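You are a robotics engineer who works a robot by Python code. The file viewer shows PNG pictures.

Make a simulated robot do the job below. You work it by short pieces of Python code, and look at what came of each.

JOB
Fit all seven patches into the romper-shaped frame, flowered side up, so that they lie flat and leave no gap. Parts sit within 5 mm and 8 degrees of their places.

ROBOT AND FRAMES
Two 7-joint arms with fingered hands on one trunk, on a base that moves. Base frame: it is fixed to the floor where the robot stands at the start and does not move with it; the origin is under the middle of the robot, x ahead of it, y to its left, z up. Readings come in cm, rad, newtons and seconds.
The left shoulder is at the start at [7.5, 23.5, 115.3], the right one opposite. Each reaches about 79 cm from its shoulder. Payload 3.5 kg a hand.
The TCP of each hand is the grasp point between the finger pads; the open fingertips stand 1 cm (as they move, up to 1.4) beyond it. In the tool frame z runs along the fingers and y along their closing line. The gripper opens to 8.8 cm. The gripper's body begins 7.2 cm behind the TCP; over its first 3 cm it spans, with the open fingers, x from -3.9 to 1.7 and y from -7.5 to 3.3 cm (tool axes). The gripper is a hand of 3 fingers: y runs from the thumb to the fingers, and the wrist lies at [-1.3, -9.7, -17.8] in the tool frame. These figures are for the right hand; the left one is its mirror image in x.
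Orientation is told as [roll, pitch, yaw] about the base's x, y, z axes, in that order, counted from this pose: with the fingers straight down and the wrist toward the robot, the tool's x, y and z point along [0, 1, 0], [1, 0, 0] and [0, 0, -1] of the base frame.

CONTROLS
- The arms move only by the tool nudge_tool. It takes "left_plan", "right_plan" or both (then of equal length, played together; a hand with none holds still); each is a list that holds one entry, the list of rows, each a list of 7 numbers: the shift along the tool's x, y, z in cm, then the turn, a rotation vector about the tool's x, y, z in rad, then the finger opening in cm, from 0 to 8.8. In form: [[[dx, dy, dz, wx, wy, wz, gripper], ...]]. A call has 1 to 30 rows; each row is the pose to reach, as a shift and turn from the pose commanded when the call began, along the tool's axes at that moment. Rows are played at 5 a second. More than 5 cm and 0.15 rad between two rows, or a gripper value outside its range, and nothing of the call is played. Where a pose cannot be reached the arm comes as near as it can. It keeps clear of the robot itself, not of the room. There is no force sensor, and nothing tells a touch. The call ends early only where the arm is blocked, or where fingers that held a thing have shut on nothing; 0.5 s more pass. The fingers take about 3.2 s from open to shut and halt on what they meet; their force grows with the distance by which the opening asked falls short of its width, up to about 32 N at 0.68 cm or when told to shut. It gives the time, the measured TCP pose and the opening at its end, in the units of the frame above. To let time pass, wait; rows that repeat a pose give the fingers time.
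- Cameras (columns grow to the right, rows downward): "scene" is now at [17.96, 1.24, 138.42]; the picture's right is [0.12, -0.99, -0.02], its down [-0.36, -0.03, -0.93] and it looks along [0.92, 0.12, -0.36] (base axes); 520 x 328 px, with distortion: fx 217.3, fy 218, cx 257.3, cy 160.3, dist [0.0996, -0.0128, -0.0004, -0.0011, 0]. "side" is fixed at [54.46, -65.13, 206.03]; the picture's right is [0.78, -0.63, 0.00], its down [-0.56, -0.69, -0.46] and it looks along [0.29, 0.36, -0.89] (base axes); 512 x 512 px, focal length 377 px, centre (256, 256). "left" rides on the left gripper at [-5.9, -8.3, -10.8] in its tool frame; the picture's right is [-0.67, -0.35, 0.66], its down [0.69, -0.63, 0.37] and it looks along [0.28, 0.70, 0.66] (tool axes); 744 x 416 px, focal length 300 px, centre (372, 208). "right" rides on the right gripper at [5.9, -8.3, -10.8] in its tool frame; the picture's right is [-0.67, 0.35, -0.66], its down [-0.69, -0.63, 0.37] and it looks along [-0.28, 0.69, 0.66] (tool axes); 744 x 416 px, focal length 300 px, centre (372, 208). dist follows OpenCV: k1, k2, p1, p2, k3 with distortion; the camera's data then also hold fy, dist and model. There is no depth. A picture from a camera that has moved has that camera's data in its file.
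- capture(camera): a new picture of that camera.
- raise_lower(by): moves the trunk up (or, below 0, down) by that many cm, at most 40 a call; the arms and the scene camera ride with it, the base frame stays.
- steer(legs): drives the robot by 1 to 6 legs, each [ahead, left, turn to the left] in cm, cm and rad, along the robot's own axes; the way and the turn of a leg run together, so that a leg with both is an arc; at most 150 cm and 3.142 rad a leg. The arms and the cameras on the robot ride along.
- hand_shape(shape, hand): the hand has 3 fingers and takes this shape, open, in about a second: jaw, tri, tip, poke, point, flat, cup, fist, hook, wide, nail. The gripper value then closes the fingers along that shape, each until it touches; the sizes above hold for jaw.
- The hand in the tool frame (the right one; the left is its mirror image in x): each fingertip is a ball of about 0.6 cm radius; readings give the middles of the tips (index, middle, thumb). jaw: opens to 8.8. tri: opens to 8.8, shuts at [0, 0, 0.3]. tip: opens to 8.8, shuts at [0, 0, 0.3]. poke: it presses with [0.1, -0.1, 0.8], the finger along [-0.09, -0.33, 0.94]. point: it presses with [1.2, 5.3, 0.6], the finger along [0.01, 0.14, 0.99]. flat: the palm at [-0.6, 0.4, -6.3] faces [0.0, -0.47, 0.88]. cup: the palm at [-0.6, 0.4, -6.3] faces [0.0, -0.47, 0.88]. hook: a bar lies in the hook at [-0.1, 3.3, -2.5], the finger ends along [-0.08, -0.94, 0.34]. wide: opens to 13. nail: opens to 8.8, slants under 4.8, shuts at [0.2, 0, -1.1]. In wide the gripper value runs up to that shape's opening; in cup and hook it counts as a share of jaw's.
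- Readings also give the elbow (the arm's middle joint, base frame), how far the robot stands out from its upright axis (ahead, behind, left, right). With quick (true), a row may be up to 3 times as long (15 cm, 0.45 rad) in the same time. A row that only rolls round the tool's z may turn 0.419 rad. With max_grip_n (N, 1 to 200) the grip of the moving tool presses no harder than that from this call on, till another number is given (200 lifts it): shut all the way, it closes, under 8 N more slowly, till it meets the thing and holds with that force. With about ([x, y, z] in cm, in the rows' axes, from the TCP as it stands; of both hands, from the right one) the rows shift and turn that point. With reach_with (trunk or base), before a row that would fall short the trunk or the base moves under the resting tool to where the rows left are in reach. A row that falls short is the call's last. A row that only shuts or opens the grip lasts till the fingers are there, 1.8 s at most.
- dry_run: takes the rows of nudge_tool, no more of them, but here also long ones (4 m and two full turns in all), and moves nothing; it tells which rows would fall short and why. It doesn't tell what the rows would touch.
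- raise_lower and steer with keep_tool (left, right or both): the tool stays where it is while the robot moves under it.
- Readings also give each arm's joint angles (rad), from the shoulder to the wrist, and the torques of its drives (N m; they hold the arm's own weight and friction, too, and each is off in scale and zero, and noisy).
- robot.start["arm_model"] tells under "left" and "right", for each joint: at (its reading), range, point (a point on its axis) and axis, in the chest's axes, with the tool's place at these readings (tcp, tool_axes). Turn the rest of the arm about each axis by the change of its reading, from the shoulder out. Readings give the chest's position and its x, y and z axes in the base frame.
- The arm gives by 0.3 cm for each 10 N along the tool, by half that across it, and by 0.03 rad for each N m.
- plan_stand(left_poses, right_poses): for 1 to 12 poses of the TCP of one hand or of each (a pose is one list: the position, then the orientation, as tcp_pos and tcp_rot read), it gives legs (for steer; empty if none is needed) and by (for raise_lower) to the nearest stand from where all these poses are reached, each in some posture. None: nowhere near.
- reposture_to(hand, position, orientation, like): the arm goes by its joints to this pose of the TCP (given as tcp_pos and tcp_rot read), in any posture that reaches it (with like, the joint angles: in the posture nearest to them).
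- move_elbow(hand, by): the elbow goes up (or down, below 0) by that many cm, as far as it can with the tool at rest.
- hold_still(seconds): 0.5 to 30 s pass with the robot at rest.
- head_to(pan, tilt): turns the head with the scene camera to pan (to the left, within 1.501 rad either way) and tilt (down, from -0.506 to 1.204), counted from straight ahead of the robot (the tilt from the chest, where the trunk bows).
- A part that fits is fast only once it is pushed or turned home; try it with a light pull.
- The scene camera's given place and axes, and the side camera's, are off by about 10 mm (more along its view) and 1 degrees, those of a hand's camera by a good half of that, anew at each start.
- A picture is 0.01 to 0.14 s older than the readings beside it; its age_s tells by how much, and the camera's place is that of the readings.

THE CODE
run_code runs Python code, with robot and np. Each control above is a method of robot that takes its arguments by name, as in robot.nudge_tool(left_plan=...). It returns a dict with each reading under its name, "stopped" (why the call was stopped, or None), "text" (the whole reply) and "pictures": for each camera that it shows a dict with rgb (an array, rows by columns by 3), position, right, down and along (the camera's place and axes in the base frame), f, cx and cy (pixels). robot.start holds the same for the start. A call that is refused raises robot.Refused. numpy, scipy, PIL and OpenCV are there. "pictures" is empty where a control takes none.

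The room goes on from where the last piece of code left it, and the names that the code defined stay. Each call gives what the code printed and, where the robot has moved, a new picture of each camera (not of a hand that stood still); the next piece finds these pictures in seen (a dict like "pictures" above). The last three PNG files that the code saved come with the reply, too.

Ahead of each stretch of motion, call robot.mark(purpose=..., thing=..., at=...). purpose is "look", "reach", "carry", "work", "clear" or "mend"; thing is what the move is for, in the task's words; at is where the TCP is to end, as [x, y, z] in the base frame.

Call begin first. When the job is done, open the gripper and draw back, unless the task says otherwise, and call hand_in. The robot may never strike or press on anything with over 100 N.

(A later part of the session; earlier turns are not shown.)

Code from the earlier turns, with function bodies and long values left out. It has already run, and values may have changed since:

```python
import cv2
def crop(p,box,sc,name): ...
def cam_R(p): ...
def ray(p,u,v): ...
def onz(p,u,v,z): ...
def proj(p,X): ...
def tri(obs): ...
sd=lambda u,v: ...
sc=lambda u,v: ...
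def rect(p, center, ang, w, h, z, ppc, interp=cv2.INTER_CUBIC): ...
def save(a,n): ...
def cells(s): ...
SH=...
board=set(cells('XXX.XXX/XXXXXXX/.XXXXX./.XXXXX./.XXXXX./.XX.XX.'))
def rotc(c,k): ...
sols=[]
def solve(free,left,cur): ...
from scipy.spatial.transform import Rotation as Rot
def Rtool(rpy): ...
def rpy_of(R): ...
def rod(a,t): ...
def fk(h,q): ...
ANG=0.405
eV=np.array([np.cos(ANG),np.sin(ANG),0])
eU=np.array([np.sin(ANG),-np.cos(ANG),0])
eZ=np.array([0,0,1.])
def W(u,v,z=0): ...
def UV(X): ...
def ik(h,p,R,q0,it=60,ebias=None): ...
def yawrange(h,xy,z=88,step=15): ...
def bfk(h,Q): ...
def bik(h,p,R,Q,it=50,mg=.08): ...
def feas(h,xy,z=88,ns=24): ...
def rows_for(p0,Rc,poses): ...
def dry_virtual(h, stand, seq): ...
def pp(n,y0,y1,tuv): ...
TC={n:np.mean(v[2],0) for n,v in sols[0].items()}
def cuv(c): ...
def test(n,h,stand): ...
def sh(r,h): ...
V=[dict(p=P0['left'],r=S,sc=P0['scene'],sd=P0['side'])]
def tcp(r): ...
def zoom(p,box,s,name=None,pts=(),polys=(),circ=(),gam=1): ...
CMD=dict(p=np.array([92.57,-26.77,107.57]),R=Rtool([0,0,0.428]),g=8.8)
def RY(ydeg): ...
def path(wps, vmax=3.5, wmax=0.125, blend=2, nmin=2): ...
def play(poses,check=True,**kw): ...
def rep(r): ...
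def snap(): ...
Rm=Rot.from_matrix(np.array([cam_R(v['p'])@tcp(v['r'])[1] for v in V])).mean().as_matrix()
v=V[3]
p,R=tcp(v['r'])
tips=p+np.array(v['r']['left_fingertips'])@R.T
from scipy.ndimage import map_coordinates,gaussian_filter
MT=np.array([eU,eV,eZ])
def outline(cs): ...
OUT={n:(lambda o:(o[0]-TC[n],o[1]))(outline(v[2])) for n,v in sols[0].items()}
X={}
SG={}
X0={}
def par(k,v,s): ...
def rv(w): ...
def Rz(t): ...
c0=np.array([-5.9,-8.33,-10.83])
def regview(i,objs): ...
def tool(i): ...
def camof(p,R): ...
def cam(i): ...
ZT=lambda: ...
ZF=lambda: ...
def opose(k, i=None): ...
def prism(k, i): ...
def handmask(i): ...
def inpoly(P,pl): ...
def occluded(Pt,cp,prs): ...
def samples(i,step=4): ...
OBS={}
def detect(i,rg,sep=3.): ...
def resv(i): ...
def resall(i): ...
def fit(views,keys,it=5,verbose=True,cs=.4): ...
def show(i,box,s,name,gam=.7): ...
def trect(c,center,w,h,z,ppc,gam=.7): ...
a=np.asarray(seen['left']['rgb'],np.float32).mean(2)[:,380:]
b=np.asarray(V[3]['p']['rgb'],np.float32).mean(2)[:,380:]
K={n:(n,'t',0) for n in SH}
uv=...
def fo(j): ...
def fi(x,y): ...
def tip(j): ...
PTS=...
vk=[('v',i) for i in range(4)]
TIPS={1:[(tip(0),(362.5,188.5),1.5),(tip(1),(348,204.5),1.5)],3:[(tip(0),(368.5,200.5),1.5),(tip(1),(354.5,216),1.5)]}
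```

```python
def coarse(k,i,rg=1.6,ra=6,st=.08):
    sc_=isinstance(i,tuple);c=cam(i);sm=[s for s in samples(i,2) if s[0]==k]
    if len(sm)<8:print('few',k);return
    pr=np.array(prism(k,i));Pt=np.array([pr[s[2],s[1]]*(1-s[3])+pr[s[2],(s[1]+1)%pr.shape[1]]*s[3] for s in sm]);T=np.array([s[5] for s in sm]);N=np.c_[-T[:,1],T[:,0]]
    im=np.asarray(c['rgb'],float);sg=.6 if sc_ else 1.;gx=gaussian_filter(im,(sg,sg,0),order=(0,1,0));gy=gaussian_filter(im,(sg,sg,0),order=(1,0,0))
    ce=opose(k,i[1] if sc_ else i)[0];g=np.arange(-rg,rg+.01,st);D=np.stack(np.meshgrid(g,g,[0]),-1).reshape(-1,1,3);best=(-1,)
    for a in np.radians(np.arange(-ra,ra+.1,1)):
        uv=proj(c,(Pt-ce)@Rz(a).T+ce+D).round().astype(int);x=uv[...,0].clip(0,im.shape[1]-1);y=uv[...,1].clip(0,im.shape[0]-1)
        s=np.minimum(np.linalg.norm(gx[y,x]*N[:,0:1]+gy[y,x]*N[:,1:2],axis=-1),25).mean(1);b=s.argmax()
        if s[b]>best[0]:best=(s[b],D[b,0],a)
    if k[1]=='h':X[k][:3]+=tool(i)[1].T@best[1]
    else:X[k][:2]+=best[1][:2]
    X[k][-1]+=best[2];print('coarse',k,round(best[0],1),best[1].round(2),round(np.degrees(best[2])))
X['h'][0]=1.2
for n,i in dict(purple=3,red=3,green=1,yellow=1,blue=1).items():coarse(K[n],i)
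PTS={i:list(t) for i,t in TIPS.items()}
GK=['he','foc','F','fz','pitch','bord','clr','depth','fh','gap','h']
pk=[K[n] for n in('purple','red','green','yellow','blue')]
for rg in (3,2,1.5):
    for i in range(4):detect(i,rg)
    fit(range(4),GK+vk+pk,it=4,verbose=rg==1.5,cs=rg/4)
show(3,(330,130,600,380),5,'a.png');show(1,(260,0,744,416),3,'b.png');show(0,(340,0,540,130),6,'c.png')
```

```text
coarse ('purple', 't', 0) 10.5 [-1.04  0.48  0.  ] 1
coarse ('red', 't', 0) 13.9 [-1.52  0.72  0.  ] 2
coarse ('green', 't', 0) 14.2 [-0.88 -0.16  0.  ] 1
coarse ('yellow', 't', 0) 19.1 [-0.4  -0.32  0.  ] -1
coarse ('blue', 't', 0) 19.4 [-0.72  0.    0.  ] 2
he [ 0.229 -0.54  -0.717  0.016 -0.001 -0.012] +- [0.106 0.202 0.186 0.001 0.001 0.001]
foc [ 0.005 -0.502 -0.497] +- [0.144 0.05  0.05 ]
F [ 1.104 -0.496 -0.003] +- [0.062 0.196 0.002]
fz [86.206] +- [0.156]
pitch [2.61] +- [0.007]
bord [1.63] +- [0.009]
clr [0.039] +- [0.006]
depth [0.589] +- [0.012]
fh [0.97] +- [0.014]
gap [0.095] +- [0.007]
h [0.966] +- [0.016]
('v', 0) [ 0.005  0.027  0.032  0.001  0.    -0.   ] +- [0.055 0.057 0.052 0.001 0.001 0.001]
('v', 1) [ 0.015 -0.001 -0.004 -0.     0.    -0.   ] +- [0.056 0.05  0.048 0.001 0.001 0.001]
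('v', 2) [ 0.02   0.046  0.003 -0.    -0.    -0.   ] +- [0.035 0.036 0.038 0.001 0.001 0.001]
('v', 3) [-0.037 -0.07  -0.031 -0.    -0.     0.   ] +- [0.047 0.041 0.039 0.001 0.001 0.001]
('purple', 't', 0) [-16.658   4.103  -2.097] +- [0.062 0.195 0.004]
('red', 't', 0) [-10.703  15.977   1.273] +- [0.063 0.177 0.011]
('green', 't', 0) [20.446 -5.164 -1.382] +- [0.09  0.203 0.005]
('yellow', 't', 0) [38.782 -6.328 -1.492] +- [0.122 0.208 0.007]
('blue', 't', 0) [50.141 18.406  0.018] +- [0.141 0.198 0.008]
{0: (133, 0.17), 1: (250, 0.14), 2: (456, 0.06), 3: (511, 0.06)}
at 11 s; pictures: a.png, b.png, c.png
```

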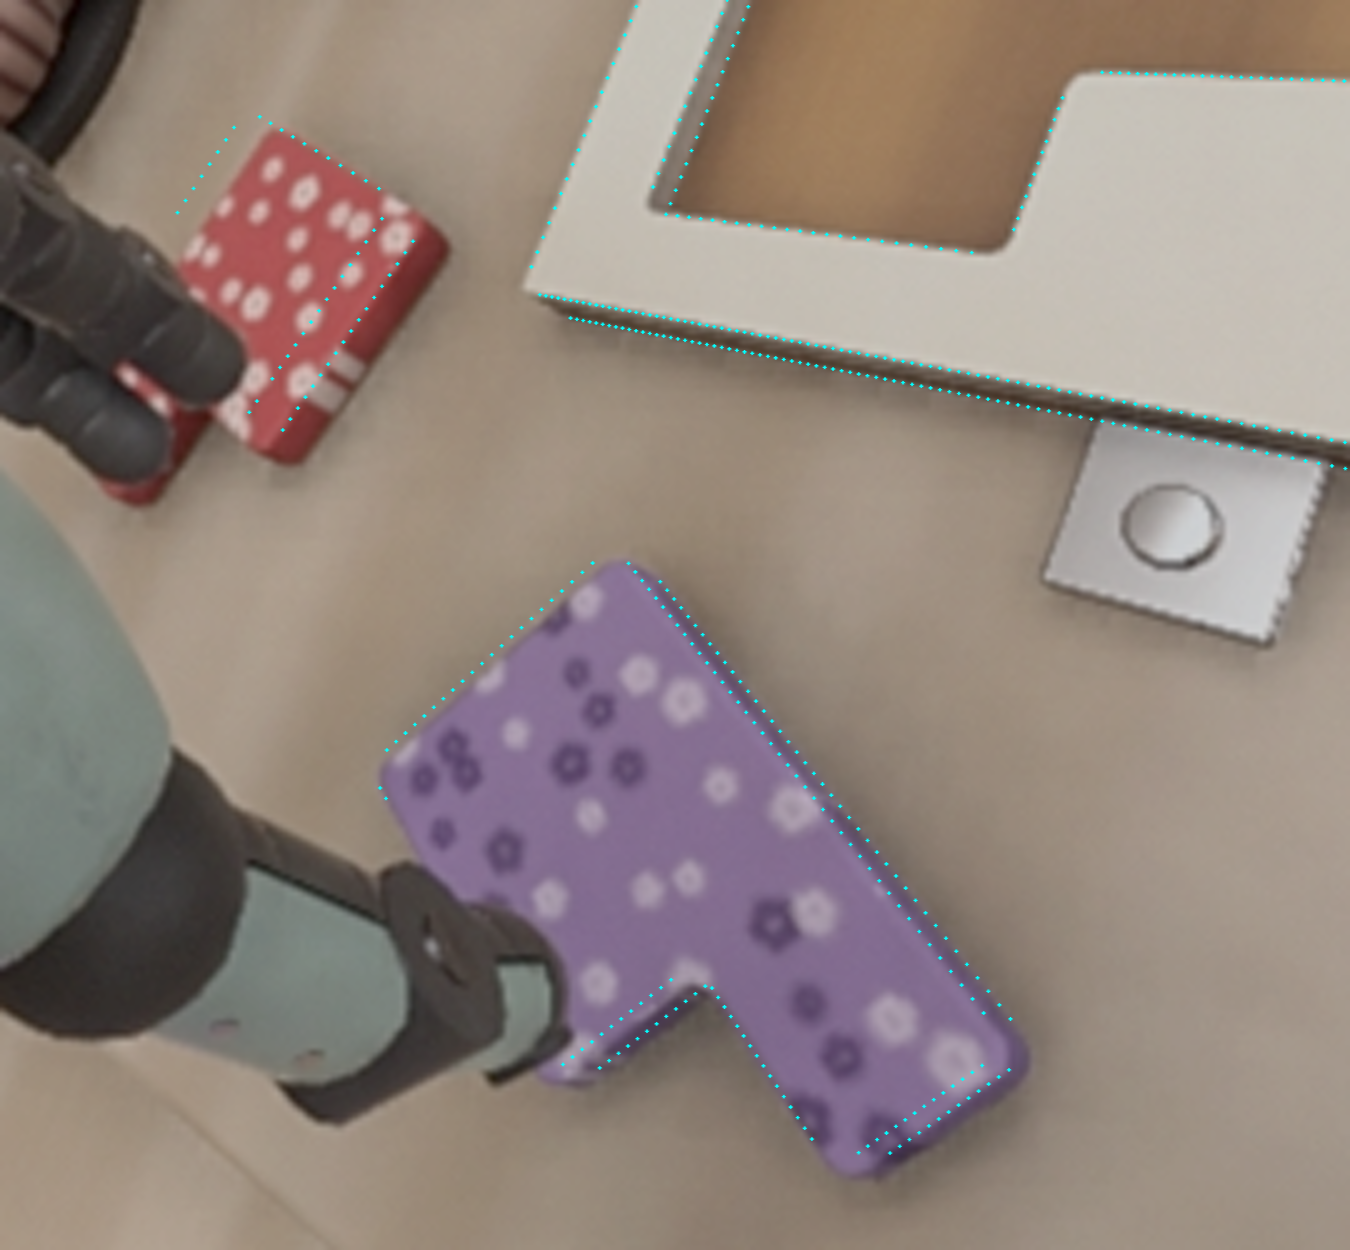

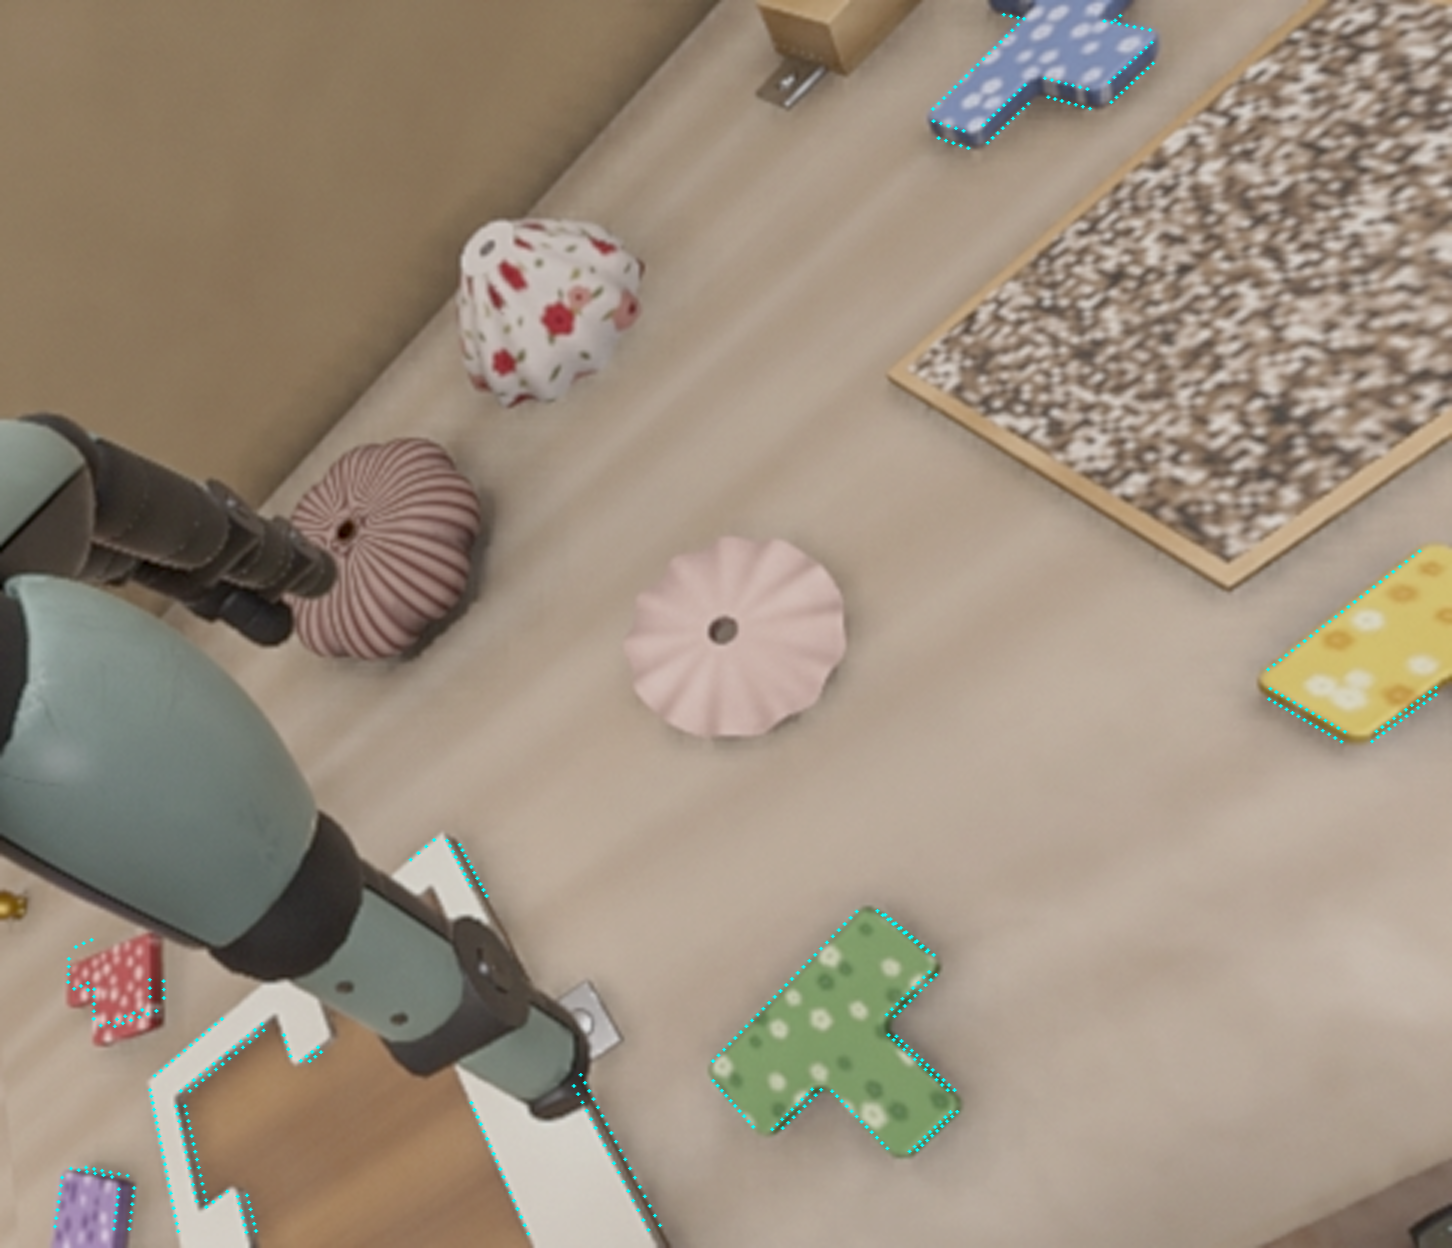

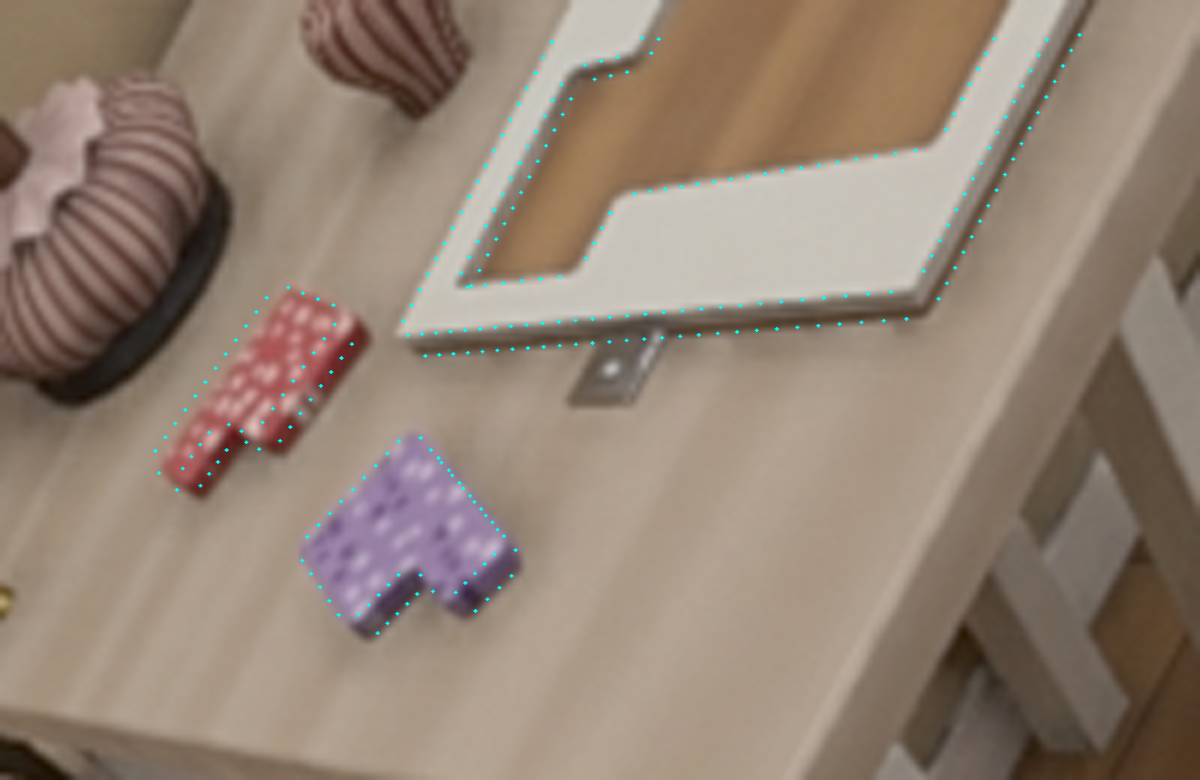

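```python
X[K['purple']][:2]+=[-.11,-.2];X[K['red']][:2]+=[-.2,-.85]
for rg in (3,2,1.5,1.5):
    for i in range(4):detect(i,rg)
    fit(range(4),GK+vk+pk,it=4,verbose=False,cs=rg/4)
fit(range(4),GK+vk+pk,it=1)
show(3,(330,130,600,380),5,'a.png')
SCB={('sc',0):V[1]['sc']};par(('sc',0),np.zeros(6),[1.2]*3+[.02]*3)
for i in (1,2,3):V[i]['sck']=('sc',0);V[i]['scobjs']=['in','out']+[K[n] for n in SH];print(V[i]['sc']['position'],V[i]['sc']['along'])
PTS[('s',3)]=[(fo(3),(167,113),1),(fo(2),(230,130),1),(fo(1),(196.5,184),1),(fo(0),(123,156.5),1)]
fit([('s',3)],[('sc',0)])
show(('s',3),(100,80,520,270),3,'b.png')
ims=[zoom(V[1]['sc'],(200,65,270,130),7,gam=.7),zoom(V[2]['sc'],(95,60,165,125),7,gam=.7),zoom(V[3]['sc'],(95,60,165,125),7,gam=.7)];save(np.hstack(ims),'c.png')
```

```text
he [ 0.262 -0.48  -0.664  0.015 -0.001 -0.011] +- [0.104 0.197 0.182 0.001 0.001 0.001]
foc [ 0.001 -0.502 -0.498] +- [0.143 0.05  0.05 ]
F [ 1.097 -0.439 -0.003] +- [0.061 0.192 0.002]
fz [86.176] +- [0.154]
pitch [2.608] +- [0.006]
bord [1.628] +- [0.009]
clr [0.038] +- [0.005]
depth [0.589] +- [0.012]
fh [0.962] +- [0.013]
gap [0.091] +- [0.006]
h [0.966] +- [0.013]
('v', 0) [0.007 0.025 0.028 0.001 0.    0.   ] +- [0.055 0.057 0.051 0.001 0.001 0.001]
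('v', 1) [ 0.013 -0.003  0.004  0.     0.    -0.   ] +- [0.056 0.05  0.047 0.001 0.001 0.001]
('v', 2) [ 0.019  0.045  0.005 -0.     0.    -0.   ] +- [0.035 0.036 0.038 0.001 0.001 0.001]
('v', 3) [-0.036 -0.066 -0.038 -0.001 -0.     0.   ] +- [0.047 0.04  0.039 0.001 0.001 0.001]
('purple', 't', 0) [-16.723   4.018  -2.1  ] +- [0.061 0.191 0.003]
('red', 't', 0) [-10.986  15.089   1.268] +- [0.061 0.175 0.007]
('green', 't', 0) [20.42  -5.111 -1.383] +- [0.088 0.198 0.005]
('yellow', 't', 0) [38.754 -6.272 -1.492] +- [0.119 0.204 0.007]
('blue', 't', 0) [50.113 18.456  0.017] +- [0.138 0.194 0.007]
{0: (154, 0.16), 1: (258, 0.14), 2: (466, 0.06), 3: (575, 0.06)}
[ 73.86 -53.02 132.93] [ 0.3953  0.4437 -0.8043]
[ 73.75 -52.98 132.94] [ 0.3959  0.4434 -0.8042]
[ 73.78 -52.93 132.93] [ 0.3957  0.443  -0.8045]
('sc', 0) [-0.998  0.096 -0.755  0.004 -0.009  0.019] +- [0.625 0.701 0.787 0.012 0.011 0.009]
{}
at 11 s; pictures: a.png, b.png, c.png
```

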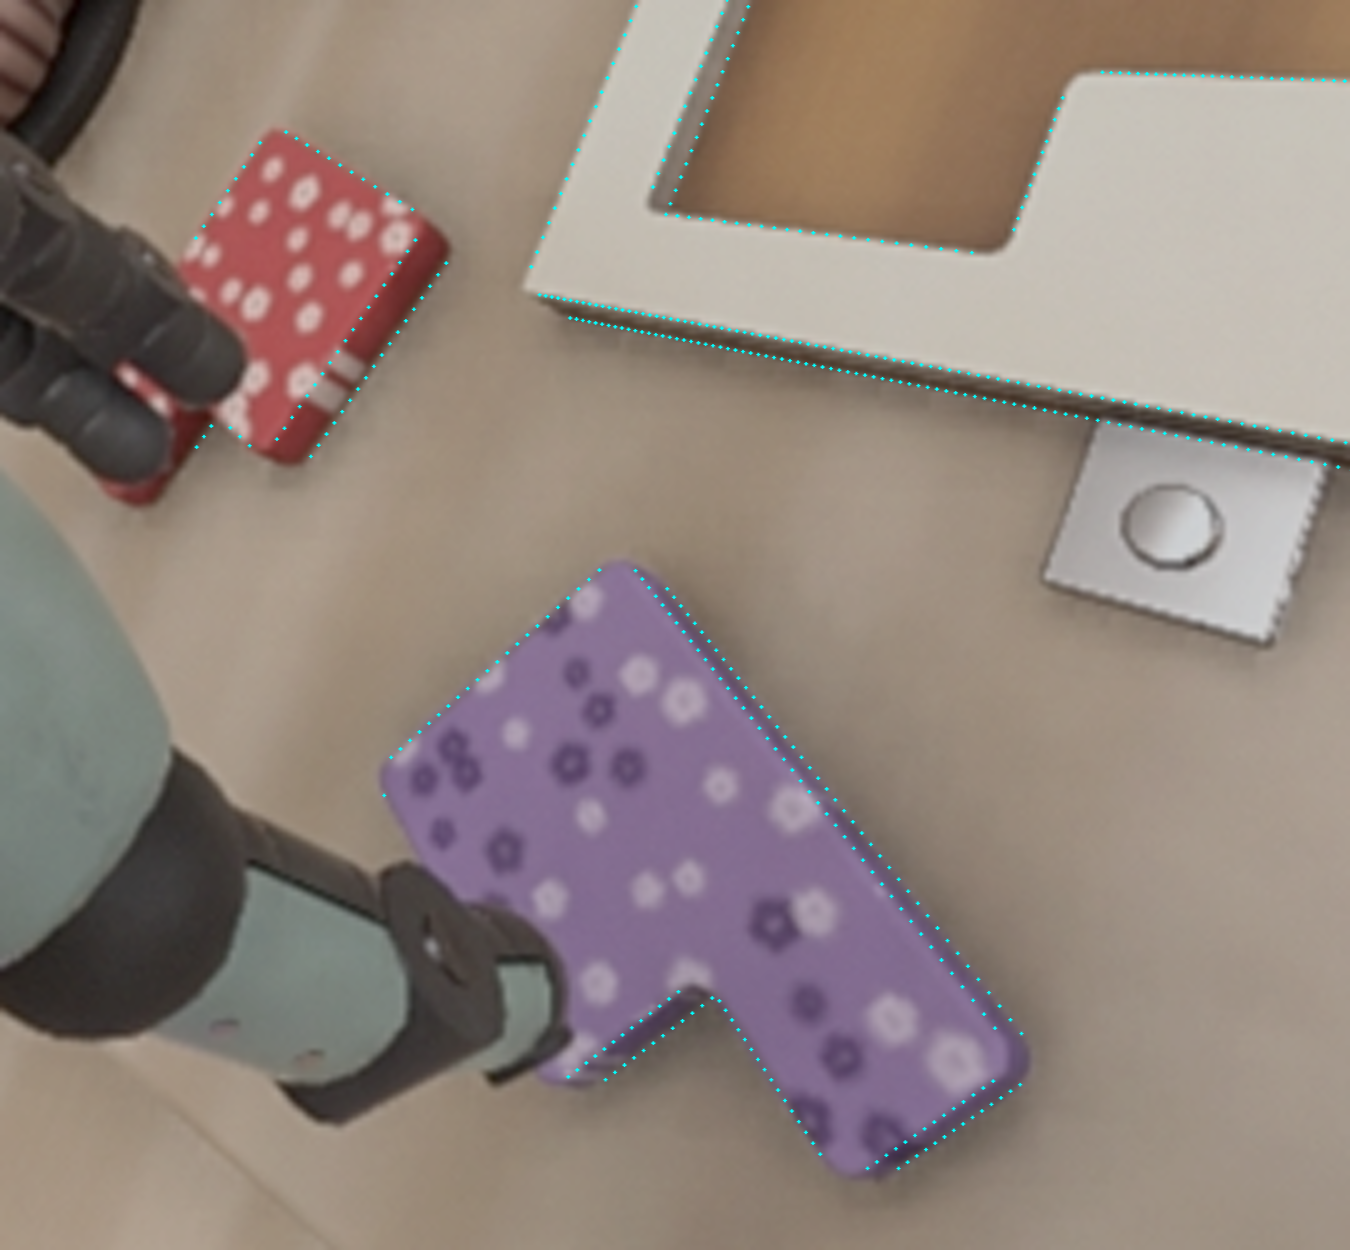

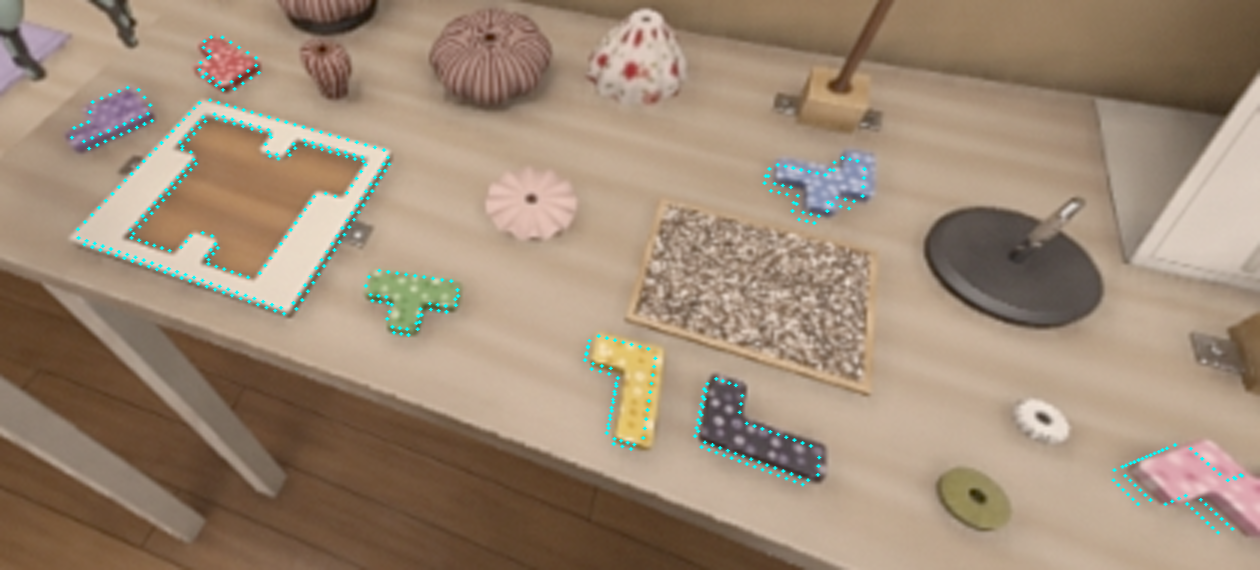

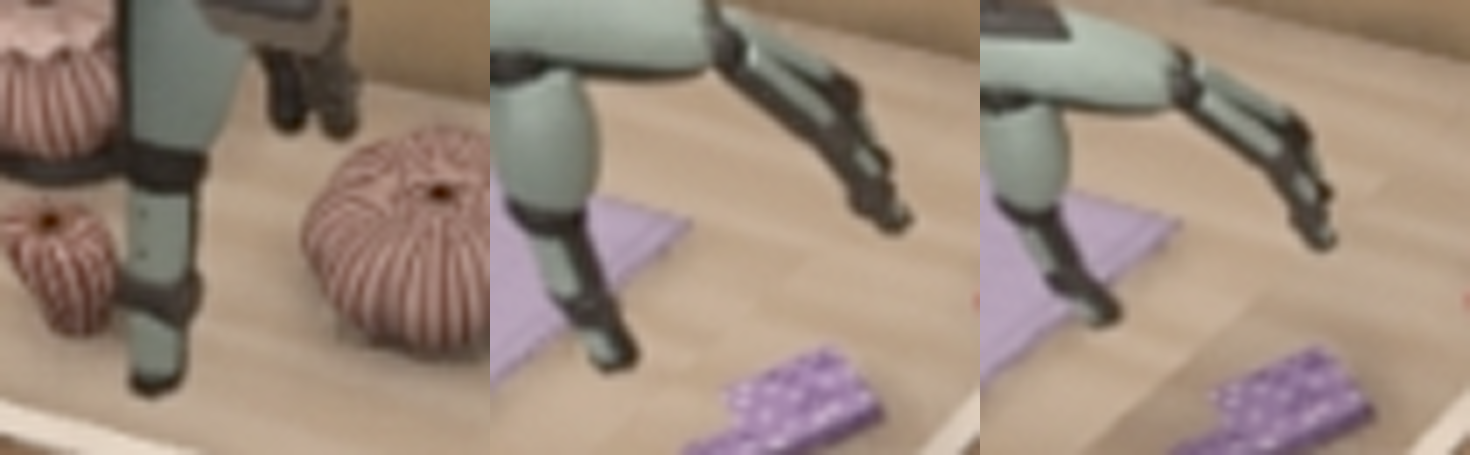

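```python
PTS[('s',1)]=[(tip(2),(221.9,117.6),.7),(tip(0),(248.1,81.5),.6),(tip(1),(240.6,80.6),.6)]
PTS[('s',2)]=[(tip(2),(112.4,109.8),.6),(tip(0),(151.9,90.6),.5)]
tmp=PTS[('s',3)]+[(lambda i:opose(K['blue'])[0],(376,139.5),1),(lambda i:opose(K['yellow'])[0],(310,205),1.5)]
PTS[('s',3)]=tmp;fit([('s',3)],[('sc',0)],verbose=False)
PTS[('s',3)]=[(tip(2),(111.8,103.9),.6),(tip(0),(142.9,92.9),.5)]
PTS[1]=TIPS[1]+[(tip(2),(442.5,358.3),3)]
coarse(K['navy'],('s',3));coarse(K['pink'],('s',3),rg=2.5)
pk=[K[n] for n in SH];sv=[('s',i) for i in (1,2,3)]
for rg in (2.5,1.5,1.5):
    detect(('s',3),rg,sep=1.8)
    fit(list(range(4))+sv,GK+vk+pk+[('sc',0)],it=4,verbose=False,cs=rg/4)
fit(list(range(4))+sv,GK+vk+pk+[('sc',0)],it=1)
for i in PTS:print(i,[np.round(proj(cam(i),f(i))-uv,1) for f,uv,s in PTS[i]])
print('table',ZT())
show(('s',3),(100,80,520,270),3,'b.png')
def showtips(i,box,s,name):
    c=cam(i);t=[tip(j)(i) for j in range(3)];return zoom(c,box,s,name,circ=[(proj(c,x),c['f']*.6/((x-c['position'])@c['along'])) for x in t],gam=.6)
save(np.hstack([showtips(i,(330,170,470,390),4,None) for i in (1,2,3)]),'a.png')
```

```text
coarse ('navy', 't', 0) 23.7 [-0.32  0.16  0.  ] 0
coarse ('pink', 't', 0) 23.9 [ 0.06 -0.02  0.  ] -1
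he [ 0.333 -0.247 -0.549  0.015 -0.002 -0.011] +- [0.059 0.064 0.066 0.001 0.001 0.001]
foc [-0.004 -0.501 -0.498] +- [0.143 0.05  0.05 ]
F [ 1.101 -0.235 -0.003] +- [0.052 0.07  0.002]
fz [86.114] +- [0.069]
pitch [2.602] +- [0.005]
bord [1.623] +- [0.008]
clr [0.038] +- [0.005]
depth [0.587] +- [0.012]
fh [0.965] +- [0.013]
gap [0.093] +- [0.005]
h [0.97] +- [0.012]
('v', 0) [ 0.024  0.045  0.041  0.001 -0.     0.   ] +- [0.054 0.055 0.051 0.001 0.001 0.001]
('v', 1) [ 0.021 -0.011 -0.003  0.     0.    -0.   ] +- [0.051 0.05  0.045 0.001 0.001 0.001]
('v', 2) [ 0.015  0.042 -0.003 -0.     0.    -0.   ] +- [0.034 0.035 0.037 0.001 0.001 0.001]
('v', 3) [-0.054 -0.077 -0.03  -0.001 -0.     0.   ] +- [0.04  0.039 0.038 0.001 0.001 0.001]
('red', 't', 0) [-10.95   15.253   1.268] +- [0.057 0.075 0.006]
('purple', 't', 0) [-16.674   4.21   -2.1  ] +- [0.055 0.074 0.003]
('green', 't', 0) [20.376 -4.897 -1.384] +- [0.068 0.078 0.005]
('yellow', 't', 0) [38.683 -6.053 -1.49 ] +- [0.088 0.093 0.007]
('navy', 't', 0) [46.966 -6.496  3.14 ] +- [0.113 0.108 0.011]
('blue', 't', 0) [50.026 18.622  0.016] +- [0.108 0.121 0.006]
('pink', 't', 0) [73.423 -0.158  2.249] +- [0.166 0.151 0.014]
('sc', 0) [-1.018  0.69  -2.03  -0.002 -0.002  0.007] +- [0.117 0.129 0.123 0.002 0.002 0.001]
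{0: (154, 0.14), 1: (258, 0.14), 2: (466, 0.06), 3: (575, 0.06), ('s', 3): (347, 0.11)}
1 [array([-0.2,  1.9]), array([0.8, 1.2]), array([-5.9, -8.7])]
3 [array([ 1.6, -0.2]), array([-0.5,  1.2])]
('s', 3) [array([-0. , -0.3]), array([-0.3,  0.6])]
('s', 1) [array([ 0.3, -0.8]), array([0.1, 0.1]), array([0.7, 0. ])]
('s', 2) [array([-0.4, -0. ]), array([-0.5, -0. ])]
table 85.14854332270231
at 11 s; pictures: b.png, a.png
```

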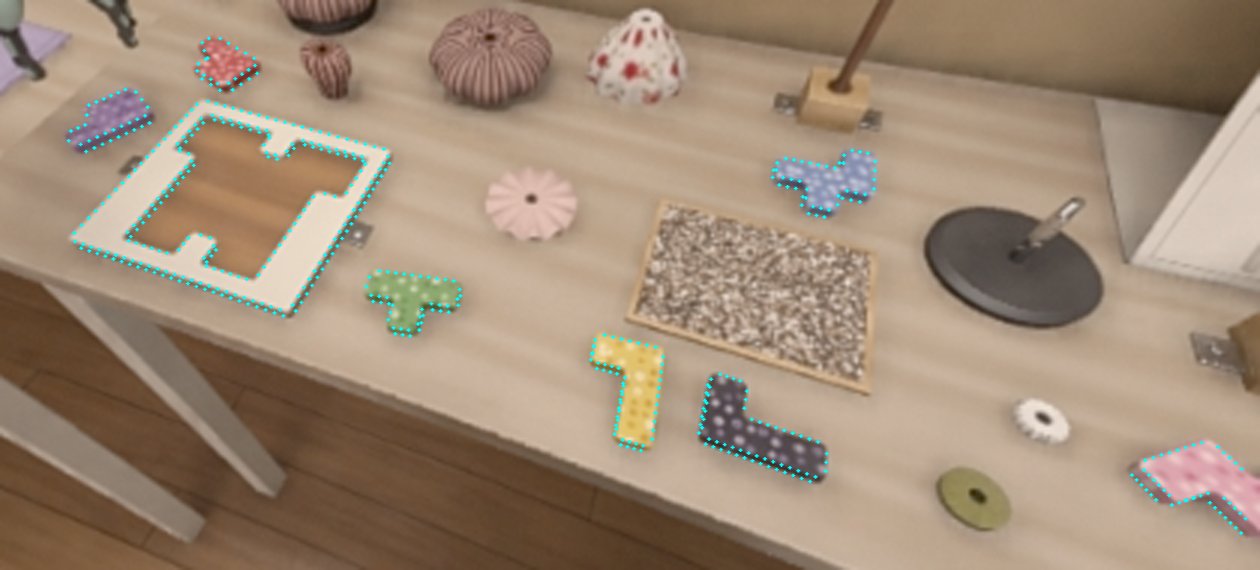

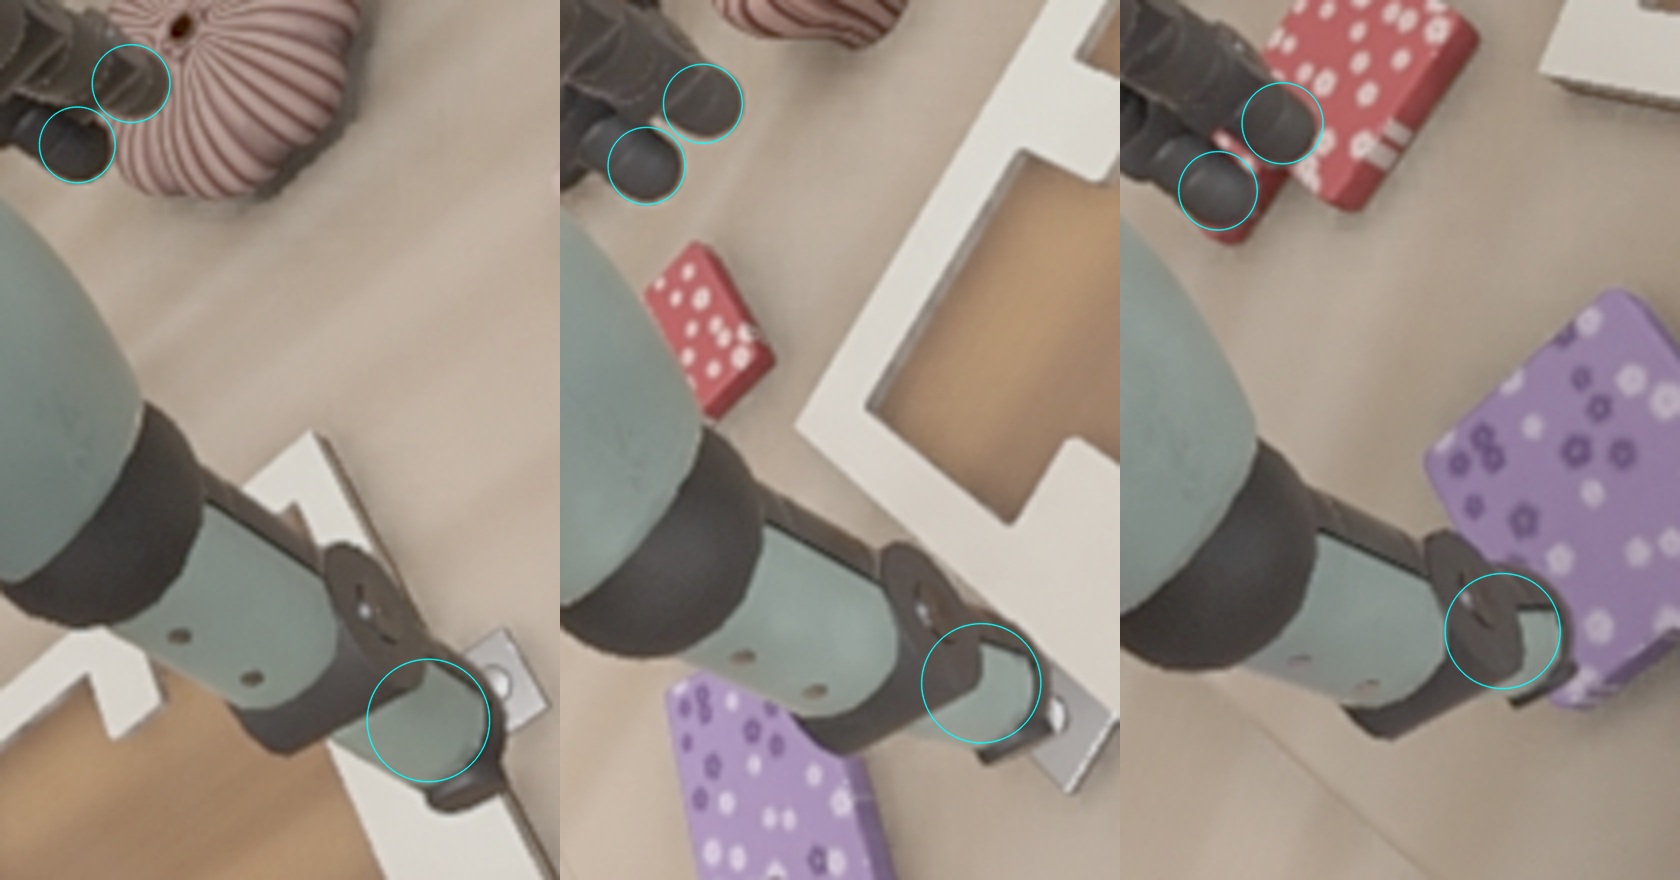

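```python
PTS[1]=list(TIPS[1])
for k,v_,s in [('pitch',2.6,.002),('depth',.6,.01),('fh',1.0,.01),('h',1.0,.01)]: X0[k][:]=v_;SG[k][:]=s
ALLV=list(range(4))+sv
def allkeys(): return list(X.keys())
fit(ALLV,allkeys(),it=3,verbose=False);print(X['he'],ZT(),X['fz'],X['h'])
def RT(y): return MT@Rtool([0,0,ANG+y])   # tool axes in table frame, yaw rad
def yawof(R): return np.arctan2(-R[0,1],R[1,1])
GR={'purple':((.5,4.1),90,2)}
def grip_pose(n,dz=.05):
    c,y,w=GR[n];p,R=opose(K[n]);y=X[K[n]][2]+np.radians(y);y=(y+np.pi+.3)%(2*np.pi)-np.pi-.3;Rt=RT(y)
    return p+R@np.r_[(np.array(c)-TC[n])*2.6,dz]+Rt[:,1]*.05,Rt
def err(i):
    p,R=tool(i);c=V[i]['cmd'];return p-UV(c['p']),Rot.from_matrix(R@(MT@c['R']).T).as_rotvec()
def B(p,R,g): return (W(*p),MT.T@R,g)
print([err(i) for i in (1,2,3)])
p,R=grip_pose('purple');print(p,np.degrees(yawof(R)))
e,_=err(3);pc=p-.6*e
robot.mark(purpose='reach',thing='purple patch',at=[float(x) for x in W(*p)])
play(path([B(pc+[0,0,2.5],R,6.6),B(pc,R,6.6)],vmax=1.8,blend=1));snap()
CUR=dict(K)
def objs(): return ['in','out']+list(CUR.values())
def locate(i,extra=(),rgs=(4,2.5,1.5),verbose=True):
    for rg in rgs:
        detect(i,rg);fit([i],[('v',i)]+list(extra),it=4,verbose=verbose and rg==rgs[-1],cs=rg/4)
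    if i not in ALLV:ALLV.append(i)
    print('tool',tool(i)[0].round(2),round(np.degrees(yawof(tool(i)[1])),2),'err',[x.round(3) for x in err(i)])
regview(4,objs());locate(4);print('want',p.round(2))
show(4,(300,80,744,400),3,'a.png')
```

```text
[ 0.28993496 -0.34972645 -0.5953232   0.01547131 -0.00162565 -0.01129137] 85.16579430332875 [86.15660448] [0.99255956]
[(array([-0.02513234, -0.01829482, -0.00617656]), array([-0.00118241,  0.00179707,  0.00127932])), (array([-0.02600452, -0.07386442,  0.0130623 ]), array([-0.00031747, -0.00222946,  0.00366102])), (array([ 0.05393529, -0.37837143,  0.31232026]), array([-0.00071435,  0.00092779,  0.00152654]))]
[-17.37266059   5.47533461  86.20835386] -30.371095396842957
t 12.9 uvz [-17.53   5.43  86.13] cmd [-17.41   5.7   86.02] rp [-0.004  0.002] yaw -30.54 cmd -30.37 w 6.39 [[-0.6, 3.85, 0.26], [0.92, 3.94, 0.34], [0.05, -4.01, 0.17]]
  q [0.738, 1.408, -0.801, 0.916, 2.569, -1.157, -0.85] tau [6.04, 15.05, 5.55, -0.27, 0.27, 0.25, -0.02] elbow [-10.4 -26.9 110.7] chest [62.88, -61.31, 114.42] {"left joints allow a turn about the tool's z of": [0.349, -0.524]}
view 4
('v', 4) [ 0.042  0.022 -0.012 -0.    -0.001  0.   ] +- [0.004 0.007 0.009 0.    0.001 0.   ]
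{4: (612, 0.1)}
tool [-17.43   5.45  86.07] -30.44 err [array([-0.028, -0.25 ,  0.049]), array([-0.002, -0.003, -0.001])]
want [-17.37   5.48  86.21]
at 13 s; pictures: scene, left, side, a.png
```

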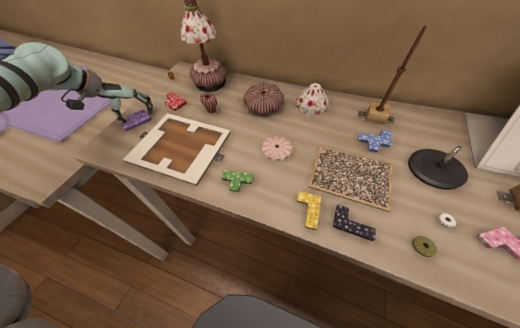

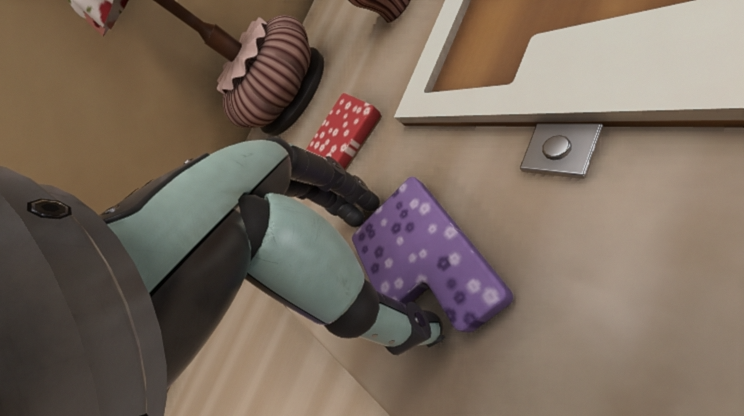

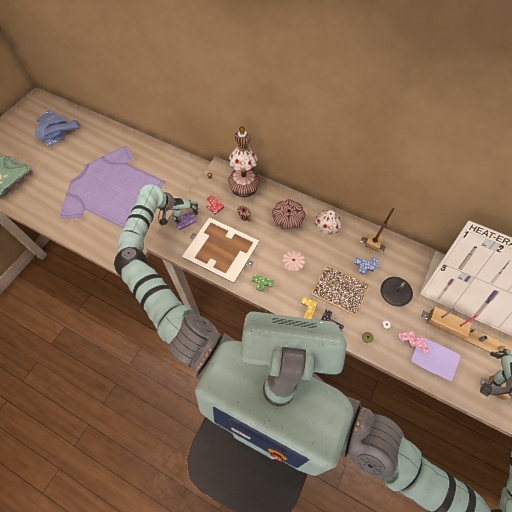

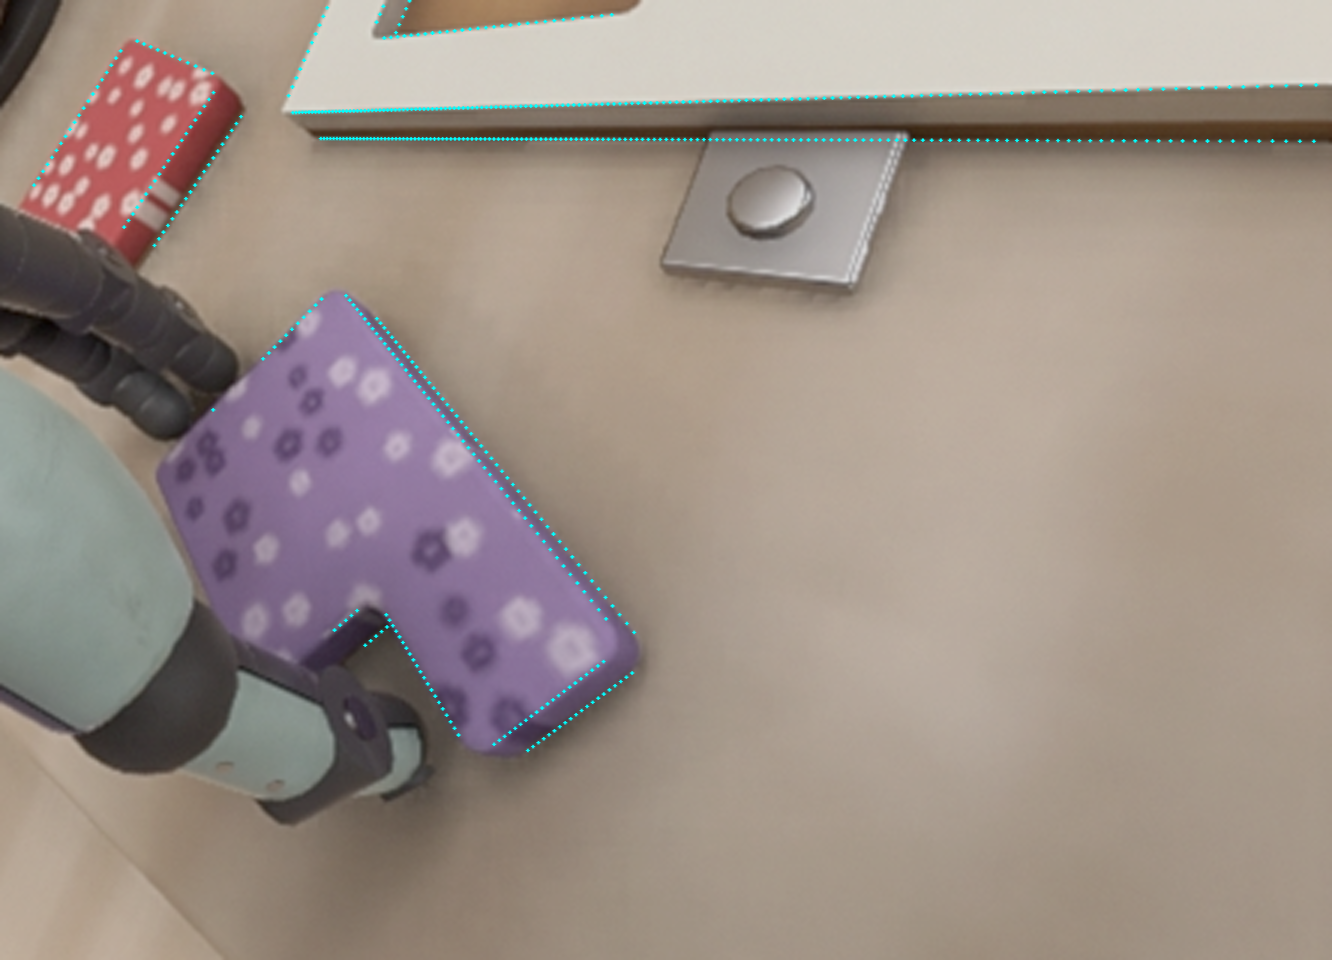

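```python
play([(CMD['p']+[0,0,.08],CMD['R'],5.4),(CMD['p']+[0,0,.08],CMD['R'],4.2)],max_grip_n=12);snap()
regview(5,objs());V[5]['skip']=[K['purple']];locate(5)
show(5,(300,130,560,380),5,'a.png')
```

```text
t 14.3 uvz [-17.38   5.51  86.1 ] cmd [-17.41   5.7   86.1 ] rp [-0.002  0.004] yaw -30.54 cmd -30.37 w 4.57 [[-0.5, 2.92, 0.31], [0.89, 3.11, 0.29], [-0.01, -2.83, 0.24]]
  q [0.74, 1.41, -0.801, 0.918, 2.567, -1.159, -0.846] tau [6.66, 15.27, 5.2, -0.85, 0.28, 0.14, 0.01] elbow [-10.6 -27.3 110.9] chest [62.87, -61.31, 114.42] {"left joints allow a turn about the tool's z of": [0.349, -0.524]}
view 5
('v', 5) [-0.051  0.04   0.138 -0.    -0.001  0.   ] +- [0.008 0.012 0.015 0.001 0.001 0.001]
{5: (488, 0.08)}
tool [-17.44   5.47  86.17] -30.44 err [array([-0.04 , -0.233,  0.065]), array([-0.003, -0.002, -0.001])]
at 14 s; pictures: scene, left, side, a.png
```

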